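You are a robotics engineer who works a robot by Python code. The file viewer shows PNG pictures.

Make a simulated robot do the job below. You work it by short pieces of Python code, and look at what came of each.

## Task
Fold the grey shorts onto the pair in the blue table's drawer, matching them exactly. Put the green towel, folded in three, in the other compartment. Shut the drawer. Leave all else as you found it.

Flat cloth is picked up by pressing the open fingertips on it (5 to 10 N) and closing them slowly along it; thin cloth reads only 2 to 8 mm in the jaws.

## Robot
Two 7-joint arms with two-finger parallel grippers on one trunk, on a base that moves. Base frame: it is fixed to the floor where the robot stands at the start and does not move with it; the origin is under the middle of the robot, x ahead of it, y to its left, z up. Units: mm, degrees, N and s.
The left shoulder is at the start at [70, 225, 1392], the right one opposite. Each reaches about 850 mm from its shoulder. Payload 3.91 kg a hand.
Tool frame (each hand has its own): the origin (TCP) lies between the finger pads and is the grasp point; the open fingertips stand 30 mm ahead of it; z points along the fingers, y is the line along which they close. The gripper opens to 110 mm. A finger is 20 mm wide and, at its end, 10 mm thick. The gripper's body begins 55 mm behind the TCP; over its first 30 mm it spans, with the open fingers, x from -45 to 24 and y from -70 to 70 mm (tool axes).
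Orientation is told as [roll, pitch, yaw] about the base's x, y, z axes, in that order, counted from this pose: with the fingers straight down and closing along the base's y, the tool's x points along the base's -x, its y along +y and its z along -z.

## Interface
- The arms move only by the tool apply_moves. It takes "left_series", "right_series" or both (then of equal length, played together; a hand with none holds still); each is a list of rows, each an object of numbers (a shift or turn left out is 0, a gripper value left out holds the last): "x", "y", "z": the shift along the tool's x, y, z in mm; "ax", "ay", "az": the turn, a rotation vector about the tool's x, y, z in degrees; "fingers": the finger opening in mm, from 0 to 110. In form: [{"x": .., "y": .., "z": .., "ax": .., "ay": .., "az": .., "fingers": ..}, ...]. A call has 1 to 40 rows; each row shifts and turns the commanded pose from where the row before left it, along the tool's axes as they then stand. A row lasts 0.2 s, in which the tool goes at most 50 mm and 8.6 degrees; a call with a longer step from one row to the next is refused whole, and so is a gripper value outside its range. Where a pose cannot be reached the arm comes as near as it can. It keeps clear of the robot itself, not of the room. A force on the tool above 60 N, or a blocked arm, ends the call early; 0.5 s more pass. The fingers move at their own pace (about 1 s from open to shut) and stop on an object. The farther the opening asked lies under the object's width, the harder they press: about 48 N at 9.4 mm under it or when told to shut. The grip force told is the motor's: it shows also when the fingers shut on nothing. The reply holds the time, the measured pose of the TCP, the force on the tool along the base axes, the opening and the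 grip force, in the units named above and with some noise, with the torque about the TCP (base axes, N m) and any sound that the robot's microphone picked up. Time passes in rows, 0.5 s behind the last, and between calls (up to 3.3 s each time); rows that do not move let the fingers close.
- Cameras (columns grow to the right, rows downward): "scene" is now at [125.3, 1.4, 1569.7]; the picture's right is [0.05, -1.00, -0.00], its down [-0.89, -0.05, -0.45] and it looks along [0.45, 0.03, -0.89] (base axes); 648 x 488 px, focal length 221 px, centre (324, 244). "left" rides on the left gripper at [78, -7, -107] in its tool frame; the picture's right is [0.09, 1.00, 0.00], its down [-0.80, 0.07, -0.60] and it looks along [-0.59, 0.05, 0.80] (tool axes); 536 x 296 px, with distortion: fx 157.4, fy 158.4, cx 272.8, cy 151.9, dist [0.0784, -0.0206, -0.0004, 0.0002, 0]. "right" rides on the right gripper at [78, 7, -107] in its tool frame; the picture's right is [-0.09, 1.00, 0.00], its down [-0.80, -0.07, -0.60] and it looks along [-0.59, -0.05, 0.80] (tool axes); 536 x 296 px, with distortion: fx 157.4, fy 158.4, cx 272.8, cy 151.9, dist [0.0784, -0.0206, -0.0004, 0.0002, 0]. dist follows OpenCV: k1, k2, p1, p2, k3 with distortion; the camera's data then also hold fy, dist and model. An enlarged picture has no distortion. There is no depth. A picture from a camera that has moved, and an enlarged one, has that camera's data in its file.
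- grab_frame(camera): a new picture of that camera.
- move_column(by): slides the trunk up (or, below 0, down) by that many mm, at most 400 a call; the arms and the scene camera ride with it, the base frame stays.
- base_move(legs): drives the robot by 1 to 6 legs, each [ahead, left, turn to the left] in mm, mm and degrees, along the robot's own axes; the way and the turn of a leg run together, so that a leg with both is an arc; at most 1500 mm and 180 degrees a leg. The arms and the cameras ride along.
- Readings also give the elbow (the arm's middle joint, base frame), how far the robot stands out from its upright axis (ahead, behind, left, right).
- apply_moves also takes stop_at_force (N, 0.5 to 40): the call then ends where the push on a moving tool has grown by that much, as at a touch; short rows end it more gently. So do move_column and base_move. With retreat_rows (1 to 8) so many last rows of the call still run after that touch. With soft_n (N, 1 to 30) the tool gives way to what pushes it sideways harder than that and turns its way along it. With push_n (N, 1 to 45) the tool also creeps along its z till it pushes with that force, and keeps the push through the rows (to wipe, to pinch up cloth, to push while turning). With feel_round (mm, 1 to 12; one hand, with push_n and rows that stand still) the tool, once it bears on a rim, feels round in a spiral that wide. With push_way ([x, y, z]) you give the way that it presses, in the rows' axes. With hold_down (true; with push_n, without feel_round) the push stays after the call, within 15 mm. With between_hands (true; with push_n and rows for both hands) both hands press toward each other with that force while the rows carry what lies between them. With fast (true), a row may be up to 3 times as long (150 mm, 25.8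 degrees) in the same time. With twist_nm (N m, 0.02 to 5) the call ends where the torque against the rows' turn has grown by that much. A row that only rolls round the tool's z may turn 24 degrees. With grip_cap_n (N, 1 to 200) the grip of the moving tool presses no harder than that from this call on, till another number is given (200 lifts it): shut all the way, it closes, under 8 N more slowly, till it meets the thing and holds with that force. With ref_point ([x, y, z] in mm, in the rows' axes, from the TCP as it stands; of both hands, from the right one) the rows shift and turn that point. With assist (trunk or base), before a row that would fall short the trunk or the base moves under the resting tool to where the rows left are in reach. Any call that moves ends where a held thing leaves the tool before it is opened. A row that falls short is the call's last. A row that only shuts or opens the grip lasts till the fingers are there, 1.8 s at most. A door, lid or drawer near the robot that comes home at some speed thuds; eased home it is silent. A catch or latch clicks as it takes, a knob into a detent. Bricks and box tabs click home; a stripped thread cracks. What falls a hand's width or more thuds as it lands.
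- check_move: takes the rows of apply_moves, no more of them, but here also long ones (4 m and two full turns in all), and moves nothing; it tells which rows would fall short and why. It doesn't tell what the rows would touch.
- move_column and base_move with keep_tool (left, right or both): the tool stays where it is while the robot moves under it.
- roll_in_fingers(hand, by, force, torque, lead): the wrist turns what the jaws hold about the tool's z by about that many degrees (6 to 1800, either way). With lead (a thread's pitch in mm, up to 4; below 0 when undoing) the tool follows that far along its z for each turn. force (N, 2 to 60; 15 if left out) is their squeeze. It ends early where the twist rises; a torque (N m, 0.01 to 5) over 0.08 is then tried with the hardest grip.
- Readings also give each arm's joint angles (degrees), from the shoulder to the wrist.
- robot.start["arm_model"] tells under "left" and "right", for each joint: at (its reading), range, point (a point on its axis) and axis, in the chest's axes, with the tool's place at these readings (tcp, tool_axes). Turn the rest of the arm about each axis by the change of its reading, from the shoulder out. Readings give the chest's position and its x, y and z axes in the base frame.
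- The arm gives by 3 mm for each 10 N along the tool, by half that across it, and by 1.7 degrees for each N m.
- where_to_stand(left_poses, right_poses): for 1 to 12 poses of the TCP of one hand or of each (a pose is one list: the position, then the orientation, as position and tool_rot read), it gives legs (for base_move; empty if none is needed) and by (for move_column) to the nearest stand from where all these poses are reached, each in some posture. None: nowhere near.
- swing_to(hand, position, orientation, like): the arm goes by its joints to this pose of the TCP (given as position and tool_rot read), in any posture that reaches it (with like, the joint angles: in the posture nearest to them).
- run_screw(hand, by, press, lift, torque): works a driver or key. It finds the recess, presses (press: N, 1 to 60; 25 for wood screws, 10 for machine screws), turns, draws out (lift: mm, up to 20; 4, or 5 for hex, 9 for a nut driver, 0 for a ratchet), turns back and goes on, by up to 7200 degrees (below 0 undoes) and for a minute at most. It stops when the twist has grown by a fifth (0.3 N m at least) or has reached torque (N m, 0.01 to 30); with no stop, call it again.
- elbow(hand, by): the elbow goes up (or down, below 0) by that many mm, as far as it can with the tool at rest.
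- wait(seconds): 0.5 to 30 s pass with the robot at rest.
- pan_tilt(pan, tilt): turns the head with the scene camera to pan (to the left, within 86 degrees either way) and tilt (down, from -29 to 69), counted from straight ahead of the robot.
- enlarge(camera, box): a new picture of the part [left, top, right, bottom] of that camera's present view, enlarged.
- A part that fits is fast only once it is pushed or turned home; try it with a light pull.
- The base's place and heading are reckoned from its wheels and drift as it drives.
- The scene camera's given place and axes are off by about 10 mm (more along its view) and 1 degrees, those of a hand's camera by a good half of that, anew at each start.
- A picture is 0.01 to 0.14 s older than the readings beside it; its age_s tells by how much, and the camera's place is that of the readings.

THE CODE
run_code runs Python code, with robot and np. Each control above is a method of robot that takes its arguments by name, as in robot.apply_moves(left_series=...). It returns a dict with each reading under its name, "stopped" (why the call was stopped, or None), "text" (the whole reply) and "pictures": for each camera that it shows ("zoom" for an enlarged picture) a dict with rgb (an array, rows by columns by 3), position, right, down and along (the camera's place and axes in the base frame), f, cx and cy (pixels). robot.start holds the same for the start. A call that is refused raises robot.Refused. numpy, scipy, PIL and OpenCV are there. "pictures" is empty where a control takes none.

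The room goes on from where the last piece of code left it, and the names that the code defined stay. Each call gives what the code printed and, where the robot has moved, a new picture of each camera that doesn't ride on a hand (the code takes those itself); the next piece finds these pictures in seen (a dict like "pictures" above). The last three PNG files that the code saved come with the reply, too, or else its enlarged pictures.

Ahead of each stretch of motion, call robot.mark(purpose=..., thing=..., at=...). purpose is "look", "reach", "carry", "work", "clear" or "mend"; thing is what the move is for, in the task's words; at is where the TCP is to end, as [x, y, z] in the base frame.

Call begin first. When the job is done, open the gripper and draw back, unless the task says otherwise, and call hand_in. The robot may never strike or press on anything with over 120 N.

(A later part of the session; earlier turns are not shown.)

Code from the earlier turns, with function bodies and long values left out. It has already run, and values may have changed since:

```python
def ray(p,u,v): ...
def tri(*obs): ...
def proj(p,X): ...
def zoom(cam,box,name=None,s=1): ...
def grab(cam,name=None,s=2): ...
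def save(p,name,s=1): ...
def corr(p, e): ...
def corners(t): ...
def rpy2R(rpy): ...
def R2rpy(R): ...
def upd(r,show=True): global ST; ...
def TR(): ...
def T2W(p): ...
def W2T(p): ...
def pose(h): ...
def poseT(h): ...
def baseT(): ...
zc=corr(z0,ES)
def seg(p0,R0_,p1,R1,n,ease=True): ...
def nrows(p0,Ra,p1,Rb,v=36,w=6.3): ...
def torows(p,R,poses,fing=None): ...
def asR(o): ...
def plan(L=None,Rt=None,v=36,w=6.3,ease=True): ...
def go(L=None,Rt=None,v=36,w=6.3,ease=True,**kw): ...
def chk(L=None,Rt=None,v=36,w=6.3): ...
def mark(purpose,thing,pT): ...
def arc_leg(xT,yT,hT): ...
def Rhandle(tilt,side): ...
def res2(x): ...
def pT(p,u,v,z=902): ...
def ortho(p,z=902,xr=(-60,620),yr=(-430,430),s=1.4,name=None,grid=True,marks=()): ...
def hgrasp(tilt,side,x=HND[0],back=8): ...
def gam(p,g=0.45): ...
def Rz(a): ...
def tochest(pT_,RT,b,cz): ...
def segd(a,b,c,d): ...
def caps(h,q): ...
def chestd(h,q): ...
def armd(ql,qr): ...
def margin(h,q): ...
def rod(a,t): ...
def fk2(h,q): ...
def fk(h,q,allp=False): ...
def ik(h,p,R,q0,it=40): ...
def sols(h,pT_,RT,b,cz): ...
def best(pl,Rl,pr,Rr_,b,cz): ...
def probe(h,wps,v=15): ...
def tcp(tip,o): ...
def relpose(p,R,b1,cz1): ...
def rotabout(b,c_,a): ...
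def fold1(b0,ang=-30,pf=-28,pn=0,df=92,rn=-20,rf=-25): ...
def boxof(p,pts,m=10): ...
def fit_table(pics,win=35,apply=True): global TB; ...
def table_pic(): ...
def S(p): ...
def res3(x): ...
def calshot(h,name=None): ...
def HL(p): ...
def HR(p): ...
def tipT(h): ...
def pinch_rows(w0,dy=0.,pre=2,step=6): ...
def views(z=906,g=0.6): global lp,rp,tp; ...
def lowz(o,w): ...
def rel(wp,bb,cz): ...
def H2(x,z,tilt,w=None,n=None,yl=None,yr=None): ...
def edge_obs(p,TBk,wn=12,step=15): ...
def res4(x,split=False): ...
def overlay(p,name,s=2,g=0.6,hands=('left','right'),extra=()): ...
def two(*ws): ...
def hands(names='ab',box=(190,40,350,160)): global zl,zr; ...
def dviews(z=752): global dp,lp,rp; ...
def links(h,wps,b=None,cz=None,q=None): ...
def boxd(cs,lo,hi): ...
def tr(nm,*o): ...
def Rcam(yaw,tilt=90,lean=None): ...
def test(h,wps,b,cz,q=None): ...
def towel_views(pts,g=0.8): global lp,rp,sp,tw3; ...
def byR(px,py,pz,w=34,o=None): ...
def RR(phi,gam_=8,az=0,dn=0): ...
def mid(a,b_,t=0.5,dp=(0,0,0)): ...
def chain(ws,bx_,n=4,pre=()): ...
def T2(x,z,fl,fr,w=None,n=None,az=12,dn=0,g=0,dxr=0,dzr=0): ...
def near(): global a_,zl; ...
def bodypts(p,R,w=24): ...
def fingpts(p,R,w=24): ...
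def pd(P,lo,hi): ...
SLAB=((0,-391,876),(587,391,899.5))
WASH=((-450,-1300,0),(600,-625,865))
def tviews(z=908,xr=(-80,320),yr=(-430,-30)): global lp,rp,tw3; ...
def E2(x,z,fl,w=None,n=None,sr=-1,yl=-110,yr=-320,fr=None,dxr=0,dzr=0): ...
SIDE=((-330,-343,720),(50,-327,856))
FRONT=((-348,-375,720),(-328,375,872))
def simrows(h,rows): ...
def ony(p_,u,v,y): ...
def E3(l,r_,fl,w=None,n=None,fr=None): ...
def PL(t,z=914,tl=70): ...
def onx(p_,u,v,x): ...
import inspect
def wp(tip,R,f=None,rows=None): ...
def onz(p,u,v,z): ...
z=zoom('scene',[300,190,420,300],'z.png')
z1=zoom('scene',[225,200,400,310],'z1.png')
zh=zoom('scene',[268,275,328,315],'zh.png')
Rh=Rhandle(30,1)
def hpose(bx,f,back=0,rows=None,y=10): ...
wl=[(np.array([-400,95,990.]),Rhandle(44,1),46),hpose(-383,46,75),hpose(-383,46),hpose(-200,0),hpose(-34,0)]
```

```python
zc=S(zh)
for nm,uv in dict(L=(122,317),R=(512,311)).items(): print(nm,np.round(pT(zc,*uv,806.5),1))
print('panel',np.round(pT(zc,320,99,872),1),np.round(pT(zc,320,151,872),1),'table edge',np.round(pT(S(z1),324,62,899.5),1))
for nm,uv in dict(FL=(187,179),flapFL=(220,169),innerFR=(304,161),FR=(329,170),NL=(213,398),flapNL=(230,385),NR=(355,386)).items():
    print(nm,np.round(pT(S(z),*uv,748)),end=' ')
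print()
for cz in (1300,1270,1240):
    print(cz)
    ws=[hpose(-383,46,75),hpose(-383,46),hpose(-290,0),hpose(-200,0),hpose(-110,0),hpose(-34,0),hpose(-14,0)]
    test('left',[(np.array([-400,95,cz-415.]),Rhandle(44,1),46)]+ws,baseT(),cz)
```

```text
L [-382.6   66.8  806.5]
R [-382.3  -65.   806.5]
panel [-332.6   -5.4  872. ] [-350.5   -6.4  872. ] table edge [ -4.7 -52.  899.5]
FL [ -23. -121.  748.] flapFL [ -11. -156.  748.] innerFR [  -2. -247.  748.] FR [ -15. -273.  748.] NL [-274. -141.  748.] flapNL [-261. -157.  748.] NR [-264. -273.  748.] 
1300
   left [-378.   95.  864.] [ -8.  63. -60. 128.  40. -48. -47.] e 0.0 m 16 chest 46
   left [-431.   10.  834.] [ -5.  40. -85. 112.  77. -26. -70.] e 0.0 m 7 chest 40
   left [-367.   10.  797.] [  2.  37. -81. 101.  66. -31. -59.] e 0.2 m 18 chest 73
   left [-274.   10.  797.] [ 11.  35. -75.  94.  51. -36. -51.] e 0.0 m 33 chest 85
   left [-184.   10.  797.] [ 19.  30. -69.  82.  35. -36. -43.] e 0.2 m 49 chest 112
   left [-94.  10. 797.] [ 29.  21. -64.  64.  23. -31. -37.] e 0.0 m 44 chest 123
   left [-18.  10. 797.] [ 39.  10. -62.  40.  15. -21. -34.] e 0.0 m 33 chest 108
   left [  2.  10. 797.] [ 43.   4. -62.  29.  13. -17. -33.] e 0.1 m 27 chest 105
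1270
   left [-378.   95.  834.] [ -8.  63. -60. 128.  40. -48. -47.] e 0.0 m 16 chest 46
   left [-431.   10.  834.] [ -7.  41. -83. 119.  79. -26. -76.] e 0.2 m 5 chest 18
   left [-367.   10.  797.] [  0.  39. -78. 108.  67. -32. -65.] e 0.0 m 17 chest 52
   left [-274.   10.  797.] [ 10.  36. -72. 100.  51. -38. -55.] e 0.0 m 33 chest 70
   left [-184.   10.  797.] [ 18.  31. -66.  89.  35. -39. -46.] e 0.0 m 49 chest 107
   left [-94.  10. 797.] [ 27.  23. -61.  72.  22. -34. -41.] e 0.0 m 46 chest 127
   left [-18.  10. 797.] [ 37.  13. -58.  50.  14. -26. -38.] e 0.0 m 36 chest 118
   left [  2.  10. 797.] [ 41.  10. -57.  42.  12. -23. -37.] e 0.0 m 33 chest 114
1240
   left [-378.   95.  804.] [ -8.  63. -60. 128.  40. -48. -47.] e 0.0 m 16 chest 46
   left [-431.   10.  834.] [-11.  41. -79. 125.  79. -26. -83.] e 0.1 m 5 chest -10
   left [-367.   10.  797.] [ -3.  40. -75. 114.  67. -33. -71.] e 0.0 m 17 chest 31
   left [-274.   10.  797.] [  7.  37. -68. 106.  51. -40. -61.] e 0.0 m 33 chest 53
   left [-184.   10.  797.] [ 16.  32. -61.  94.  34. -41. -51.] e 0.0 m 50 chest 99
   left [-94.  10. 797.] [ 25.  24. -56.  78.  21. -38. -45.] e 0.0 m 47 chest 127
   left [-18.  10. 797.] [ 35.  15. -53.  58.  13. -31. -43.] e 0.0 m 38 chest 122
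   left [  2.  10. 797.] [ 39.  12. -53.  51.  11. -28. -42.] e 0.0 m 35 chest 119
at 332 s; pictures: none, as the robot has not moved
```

```python
DZ=110
def up(w,dz): return (w[0]+np.array([0,0,dz]),)+tuple(w[1:])
pre=hpose(-382.5,46,62,y=6)
wl=[(np.array([-375,80,1000.]),Rhandle(42,1),46),up(pre,DZ)]
wr=[wp((-365,-290,1010),Rhandle(46,-1),60),wp((-400,-310,1010),Rhandle(34,-1),46)]
test('left',wl,baseT(),1405); test('right',wr,baseT(),1405)
print(chk(L=wl,Rt=wr))
for w in wl+[pre,hpose(-382.5,46,y=6)]:
    B=np.vstack([bodypts(w[0],w[1],46),fingpts(w[0],w[1],46)]); print(np.round(w[0]),round(float(np.min(pd(B,*FRONT)))))
w=up(wr[-1],-DZ);B=np.vstack([bodypts(w[0],w[1],46),fingpts(w[0],w[1],46)]); print('right',np.round(w[0]),[round(float(np.min(pd(B,*bx)))) for bx in (FRONT,WASH)])
for q_,e,cs in links('right',[up(x,-DZ) for x in wr],baseT(),1405-DZ): print([round(float(boxd(cs,*bx))) for bx in (FRONT,SIDE,WASH)])
w=hpose(-34,0,y=6);B=np.vstack([bodypts(w[0],w[1],11),fingpts(w[0],w[1],11)]); print('shut',np.round(w[0]),round(float(np.min(pd(B,*SLAB)))))
```

```text
left [-353.   80.  980.] [ -1.  60. -63. 126.  41. -50. -48.] e 0.0 m 18 chest 43
   left [-420.    6.  938.] [ -0.  39. -88. 111.  78. -29. -69.] e 0.2 m 6 chest 43
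   right [-365. -290. 1010.] [ -9.  53. -52. 133.  40. -59. -59.] e 0.1 m 11 chest 12
   right [-400. -310. 1010.] [ -9.  59. -71. 132.  65. -36. -67.] e 0.0 m 12 chest 3
9 rows: every row is in reach
None
[-375.   80. 1000.] 88
[-446.    6.  953.] 95
[-446.    6.  843.] 55
[-392.    6.  812.] 2
right [-425. -310.  917.] [61, 239]
[23, 56, 266]
[49, 74, 246]
shut [-44.   6. 812.] 56
at 332 s; pictures: scene
```

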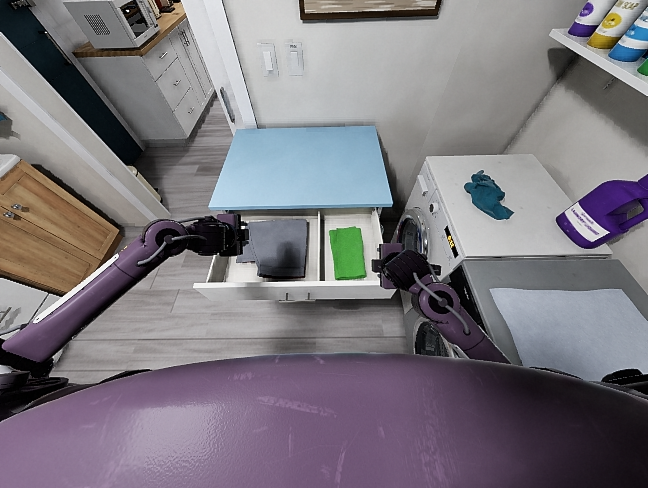

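```python
wr=[wp((-358,-295,1008),Rhandle(47,-1),60),wp((-388,-320,1010),Rhandle(36,-1),46)]
wl=[(np.array([-375,80,1000.]),Rhandle(42,1),40),up(hpose(-382.5,34,62,y=6),DZ)]
mark('reach','drawer handle',hpose(-382.5,34,y=6)[0])
go(L=wl,Rt=wr)
r=robot.move_column(by=-DZ);upd(r)
pl=grab('left','l.png'); p=grab('scene')
z=zoom('scene',[210,170,410,320],'z.png')
```

```text
t 334.9 stopped: None | base [571.4, -1057.6, 70.9] chest z 1404.7 out [400.0, 260.0, 460.0, 540.0]
   left T [-445.9    5.7  952.6] rpy [59.8, 0.0, -18.6] F [-1.2, -2.6, -1.2] w 34.4 g 0.1 q [-8.8, 38.4, -78.0, 112.1, 72.7, -25.0, -71.5]
   right T [-412.8 -319.1 1027.1] rpy [-54.0, -0.2, 161.1] F [1.4, 0.6, -0.1] w 45.8 g 0.0 q [-16.6, 58.6, -58.4, 132.8, 57.0, -38.7, -65.2]
   >> left joints allow a turn about the tool's z of: [100.0, -270.0]
   >> right joints allow a turn about the tool's z of: [270.0, -110.0]
t 336.9 stopped: None | base [571.4, -1057.6, 70.9] chest z 1295.6 out [400.0, 260.0, 460.0, 540.0]
   left T [-446.     6.   842.9] rpy [59.7, 0.1, -18.6] F [-1.3, -1.5, -1.6] w 34.4 g 0.0 q [-9.8, 38.2, -76.8, 112.1, 71.9, -24.5, -71.7]
   right T [-412.9 -318.8  918. ] rpy [-54.1, -0.2, 161.1] F [1.9, 2.3, 1.6] w 45.8 g 0.2 q [-16.0, 58.7, -59.0, 132.7, 57.3, -38.8, -65.1]
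at 337 s; pictures: scene, l.png, z.png
```

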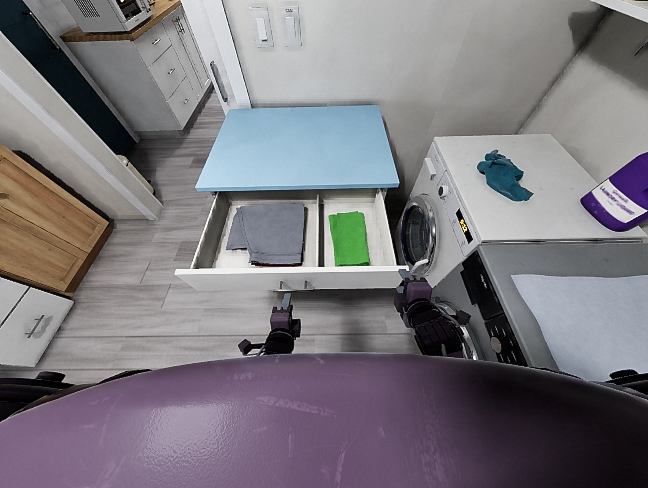

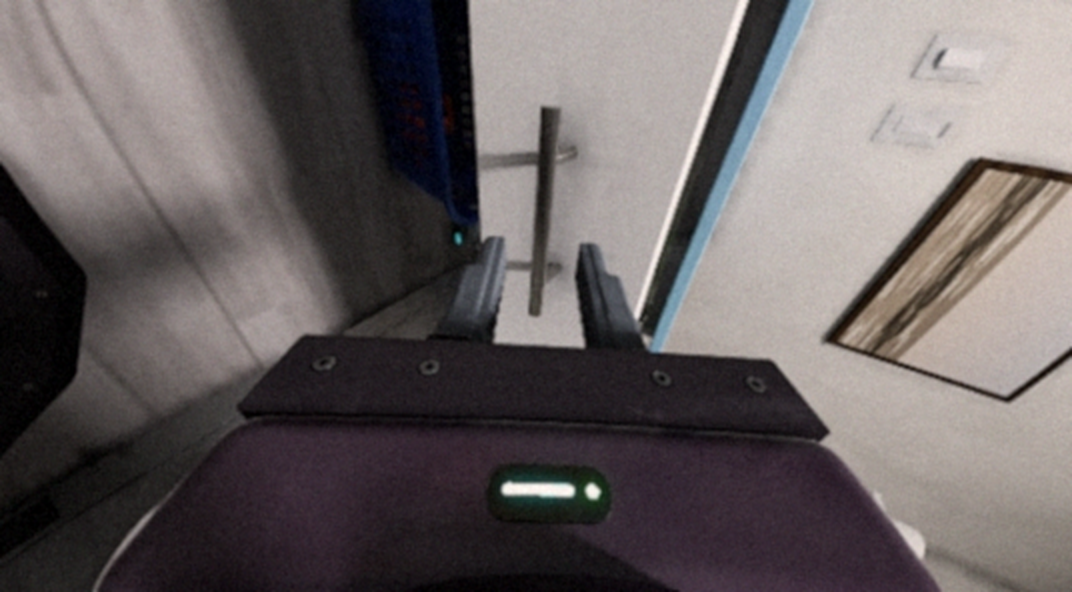

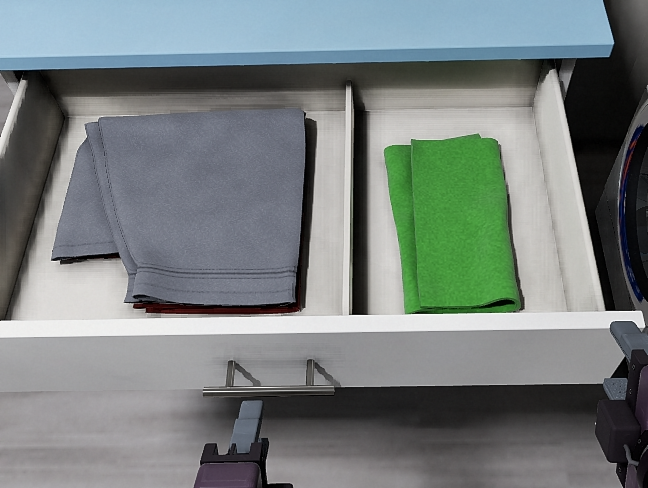

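```python
print(proj(HL(pl),T2W(np.array([-382.5,66,806.5])))*2,proj(HL(pl),T2W(np.array([-382.5,-65,806.5])))*2)
wl=[hpose(-382.5,32,y=4),hpose(-382.5,0,rows=2,y=4)]
print(chk(L=wl))
mark('reach','drawer handle',wl[-1][0])
go(L=wl,v=22)
wl=[hpose(-52,0,y=4)]
print(chk(L=wl,v=22))
```

```text
[[551.01  96.18]] [[533.86 312.89]]
4 rows: every row is in reach
None
t 339.4 stopped: None | base [571.4, -1057.6, 70.9] chest z 1295.5 out [400.0, 260.0, 460.0, 540.0]
   left T [-391.8    4.2  811.6] rpy [60.1, 0.1, -19.0] F [-2.1, -2.5, -1.1] w 10.6 g 47.6 q [-4.3, 35.4, -72.7, 102.7, 62.2, -27.0, -64.0]
   right T [-412.6 -318.8  917.4] rpy [-54.0, -0.2, 161.1] F [2.2, 2.0, 1.7] w 45.8 g 0.1 q [-16.0, 58.7, -59.1, 132.7, 57.3, -38.7, -65.1]
   >> left joints allow a turn about the tool's z of: [120.0, -270.0]
16 rows: every row is in reach
None
at 339 s; pictures: scene
```

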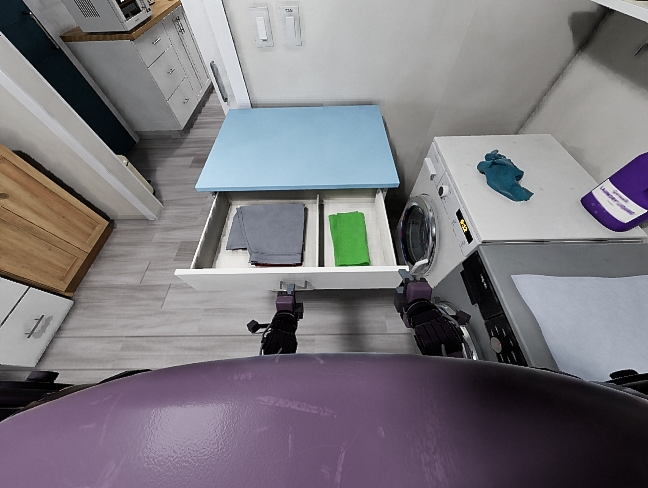

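```python
wl=[hpose(-46,0,y=4)]
mark('work','drawer',hpose(-34,0,y=4)[0])
go(L=wl,v=20,soft_n=10)
pl=grab('left','l.png'); p=grab('scene')
z=zoom('scene',[190,140,410,270],'z.png')
```

```text
t 343.3 stopped: None | base [571.4, -1057.6, 70.9] chest z 1295.6 out [740.0, 260.0, 340.0, 540.0]
   left T [-60.6   3.  811.7] rpy [59.7, -0.1, -19.0] F [-7.3, -16.1, -0.4] w 10.6 g 47.9 q [32.6, 10.7, -52.7, 49.0, 16.5, -23.1, -44.7]
   right T [-413.3 -319.3  917.3] rpy [-54.1, -0.2, 161.1] F [1.7, 1.1, 0.4] w 45.8 g 0.0 q [-16.0, 58.7, -59.0, 132.6, 57.3, -38.7, -65.0]
   >> left joints allow a turn about the tool's z of: [230.0, -100.0]
at 343 s; pictures: scene, l.png, z.png
```

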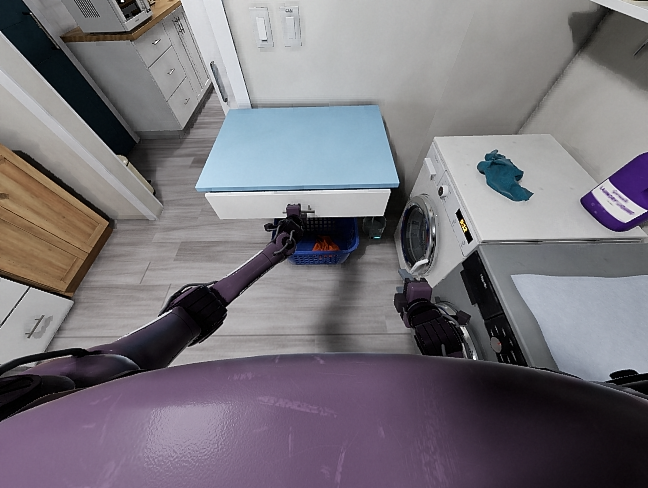

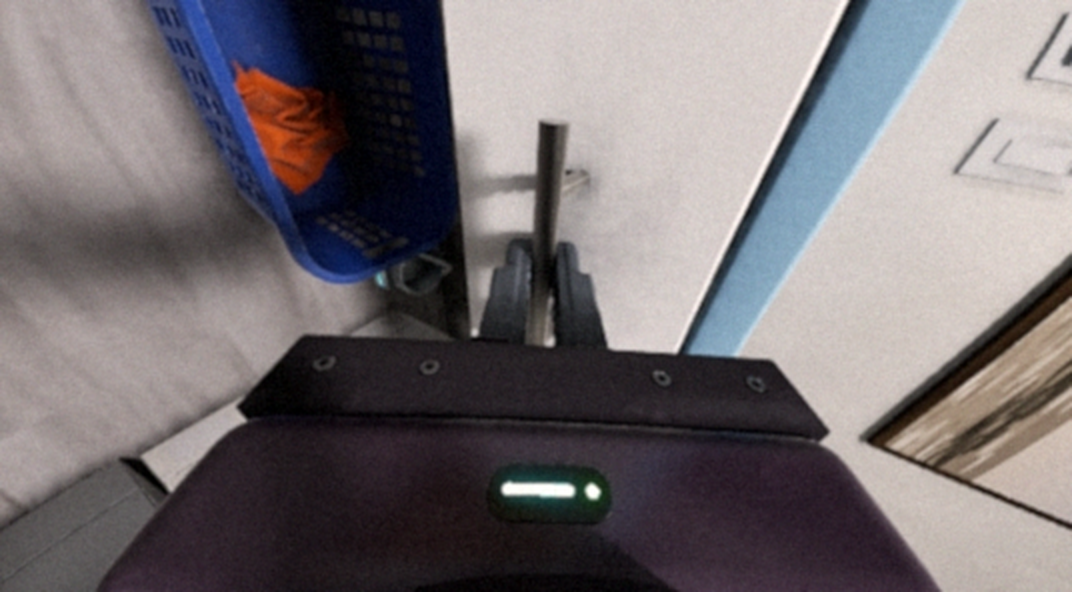

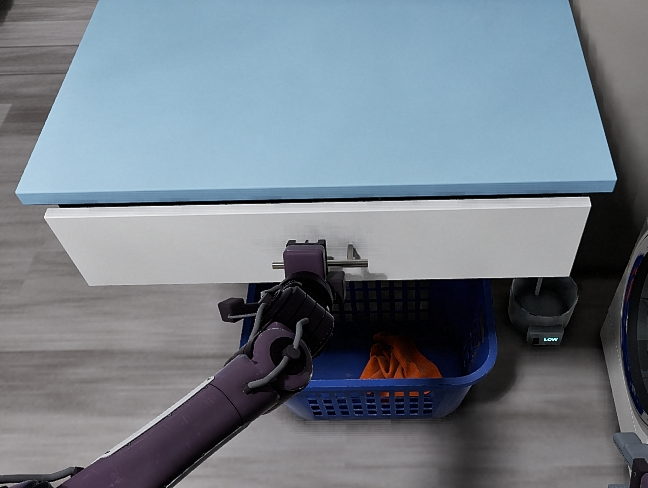

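```python
P,R=poseT('left'); d=R.T@np.array([1.,0,0])
rows=[dict(x=float(2.5*d[0]),y=float(2.5*d[1]),z=float(2.5*d[2])) for _ in range(12)]
mark('work','drawer',hpose(-34,0,y=4)[0])
r=robot.apply_moves(left_series=rows,stop_at_force=12);upd(r)
print([l for l in r['text'].split('\n') if 'sound' in l.lower() or 'stop' in l.lower()])
pl=grab('left','l.png'); p=grab('scene')
z=zoom('scene',[190,140,410,270],'z.png')
```

```text
t 346.1 stopped: stopped in row 11 (left hand): the force on the tool changed by as much as was asked; the commanded pose now lies on the row's line, as far along as the tool got | base [571.5, -1057.3, 70.9] chest z 1295.7 out [750.0, 260.0, 330.0, 540.0]
   left T [-41.8   3.  811.8] rpy [59.3, 0.0, -19.0] F [-7.7, -10.3, 2.5] w 10.6 g 48.3 q [36.2, 7.6, -52.0, 41.6, 14.5, -20.7, -44.0]
   right T [-413.6 -319.2  917.4] rpy [-54.1, -0.2, 161.1] F [0.5, 1.7, -0.1] w 45.8 g 0.0 q [-16.1, 58.7, -59.1, 132.6, 57.3, -38.6, -65.1]
   >> left joints allow a turn about the tool's z of: [230.0, -110.0]
   >> heard: thud
   >> stopped in row 11 (left hand): the force on the tool changed by as much as was asked; the commanded pose now lies on the row's line, as far along as the tool got
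["stopped in row 11 (left hand): the force on the tool changed by as much as was asked; the commanded pose now lies on the row's line, as far along as the tool got"]
at 346 s; pictures: scene, l.png, z.png
```

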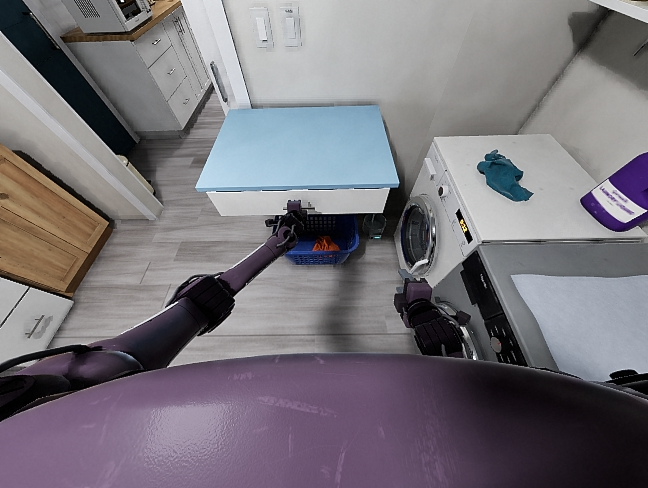

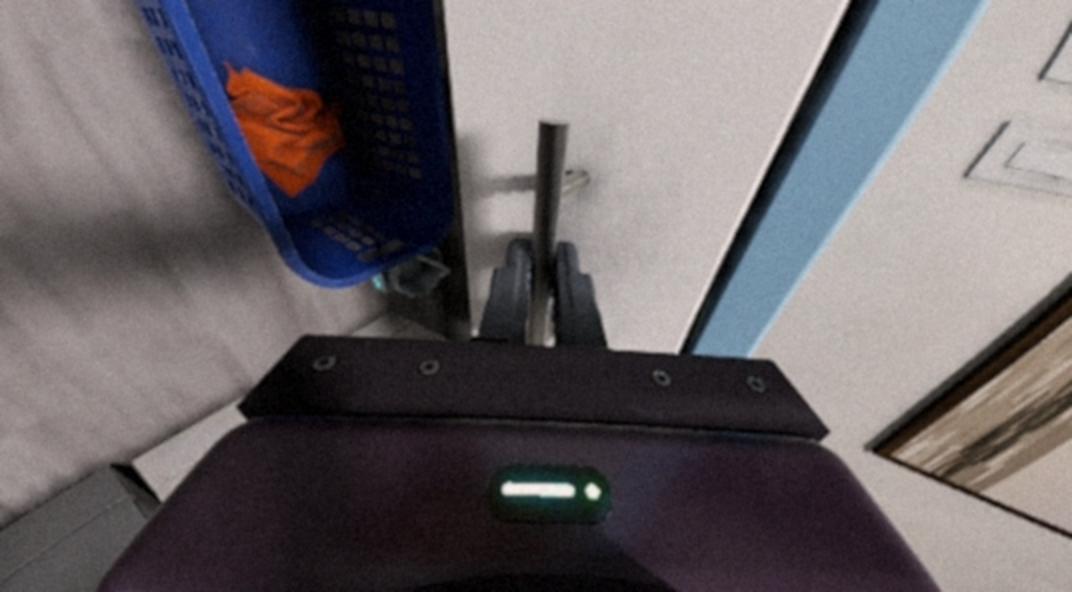

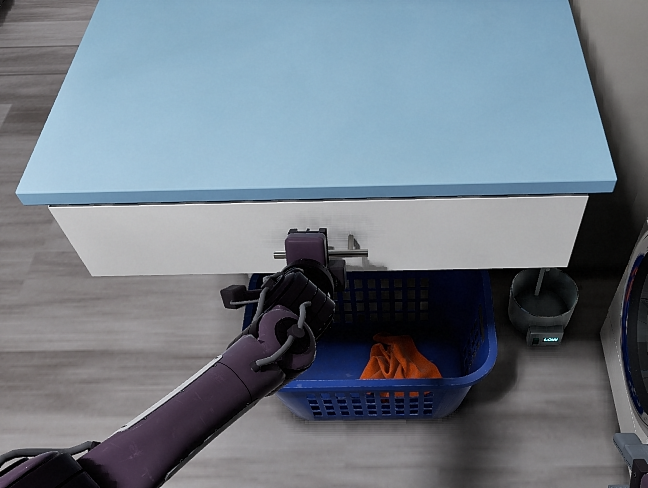

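```python
P,R=poseT('left')
wl=[(P,R,32,2),(P-55*R[:,2],R,34),(np.array([-290,90,915.]),Rhandle(34,1),50)]
print(chk(L=wl))
mark('clear','drawer handle',wl[-1][0])
go(L=wl,v=32)
p=grab('scene','s.png'); z=zoom('scene',[185,95,415,270],'z.png',2); zh=zoom('scene',[268,185,328,230]); pl=grab('left','l.png')
rgb=zh['rgb']; print(rgb.shape)
```

```text
11 rows: every row is in reach
None
t 350.3 stopped: None | base [571.4, -1057.6, 70.9] chest z 1295.6 out [520.0, 260.0, 540.0, 540.0]
   left T [-287.9   90.7  913.6] rpy [55.7, -0.3, -18.9] F [-0.9, -2.1, -1.3] w 49.6 g 0.1 q [-1.6, 53.8, -47.6, 119.3, 27.9, -45.4, -45.3]
   right T [-412.3 -318.8  917.1] rpy [-54.0, -0.2, 161.1] F [1.7, -0.6, -0.7] w 45.8 g 0.0 q [-16.0, 58.7, -59.1, 132.6, 57.3, -38.6, -65.0]
   >> left joints allow a turn about the tool's z of: [150.0, -210.0]
(488, 648, 3)
at 350 s; pictures: scene, s.png, z.png, l.png
```

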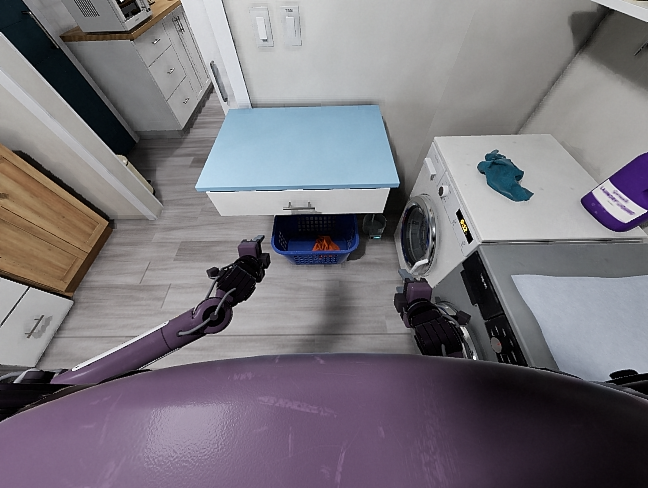

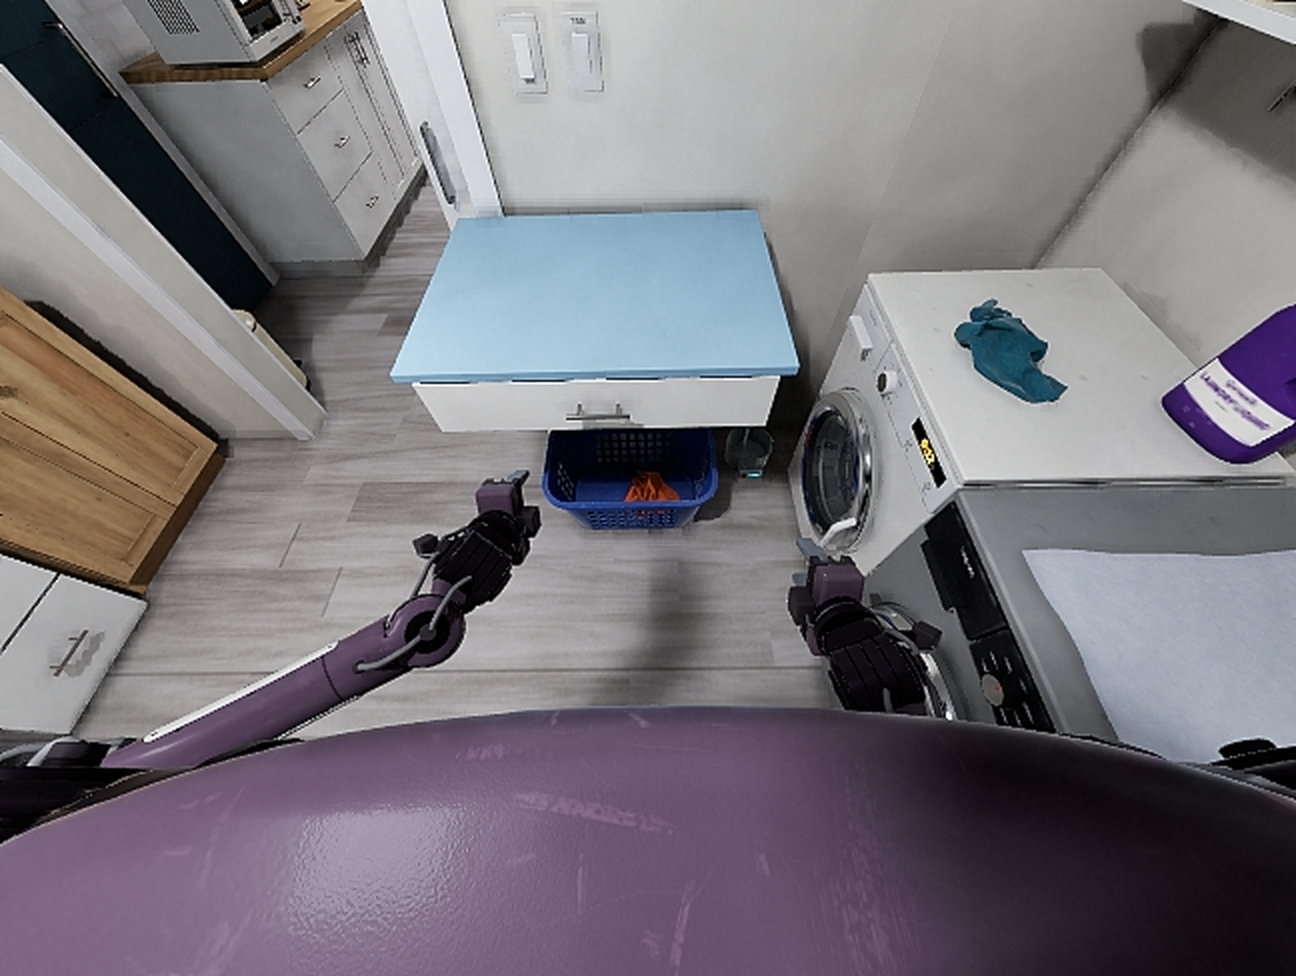

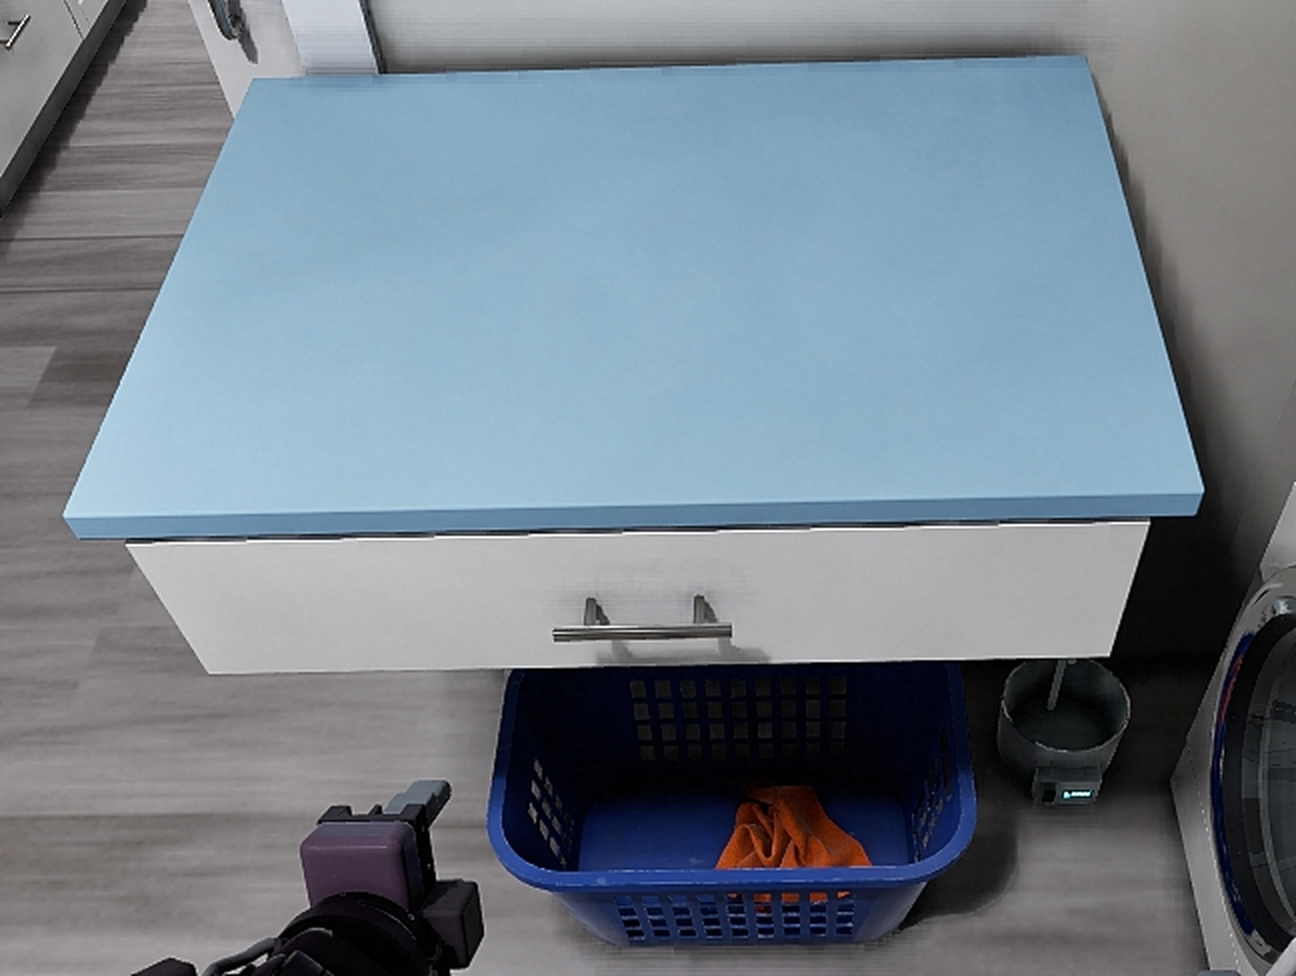

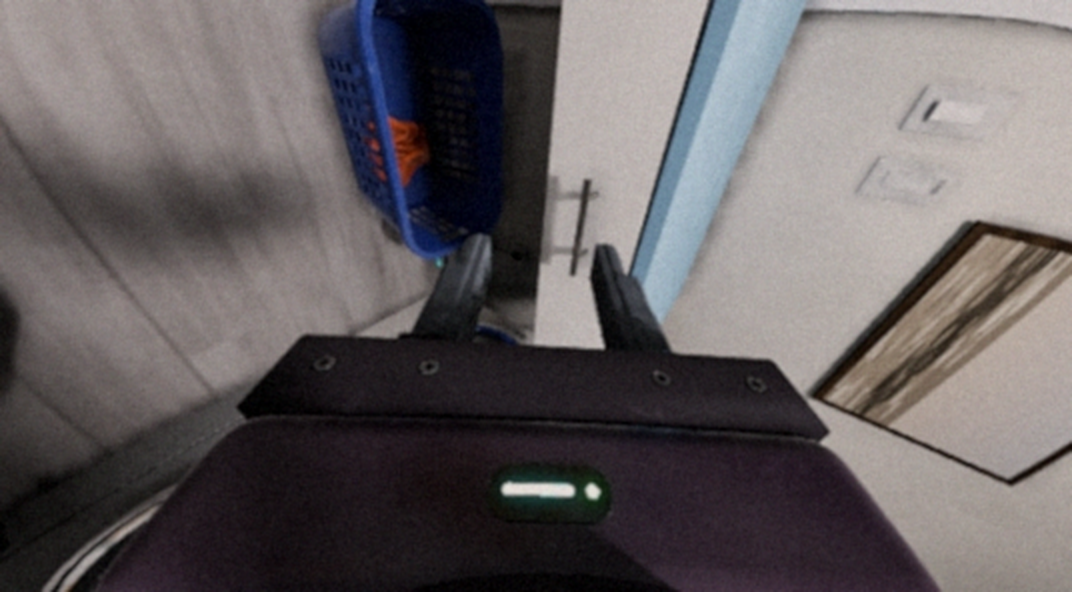

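Request:
hand_in()

```text
Handed in.
```

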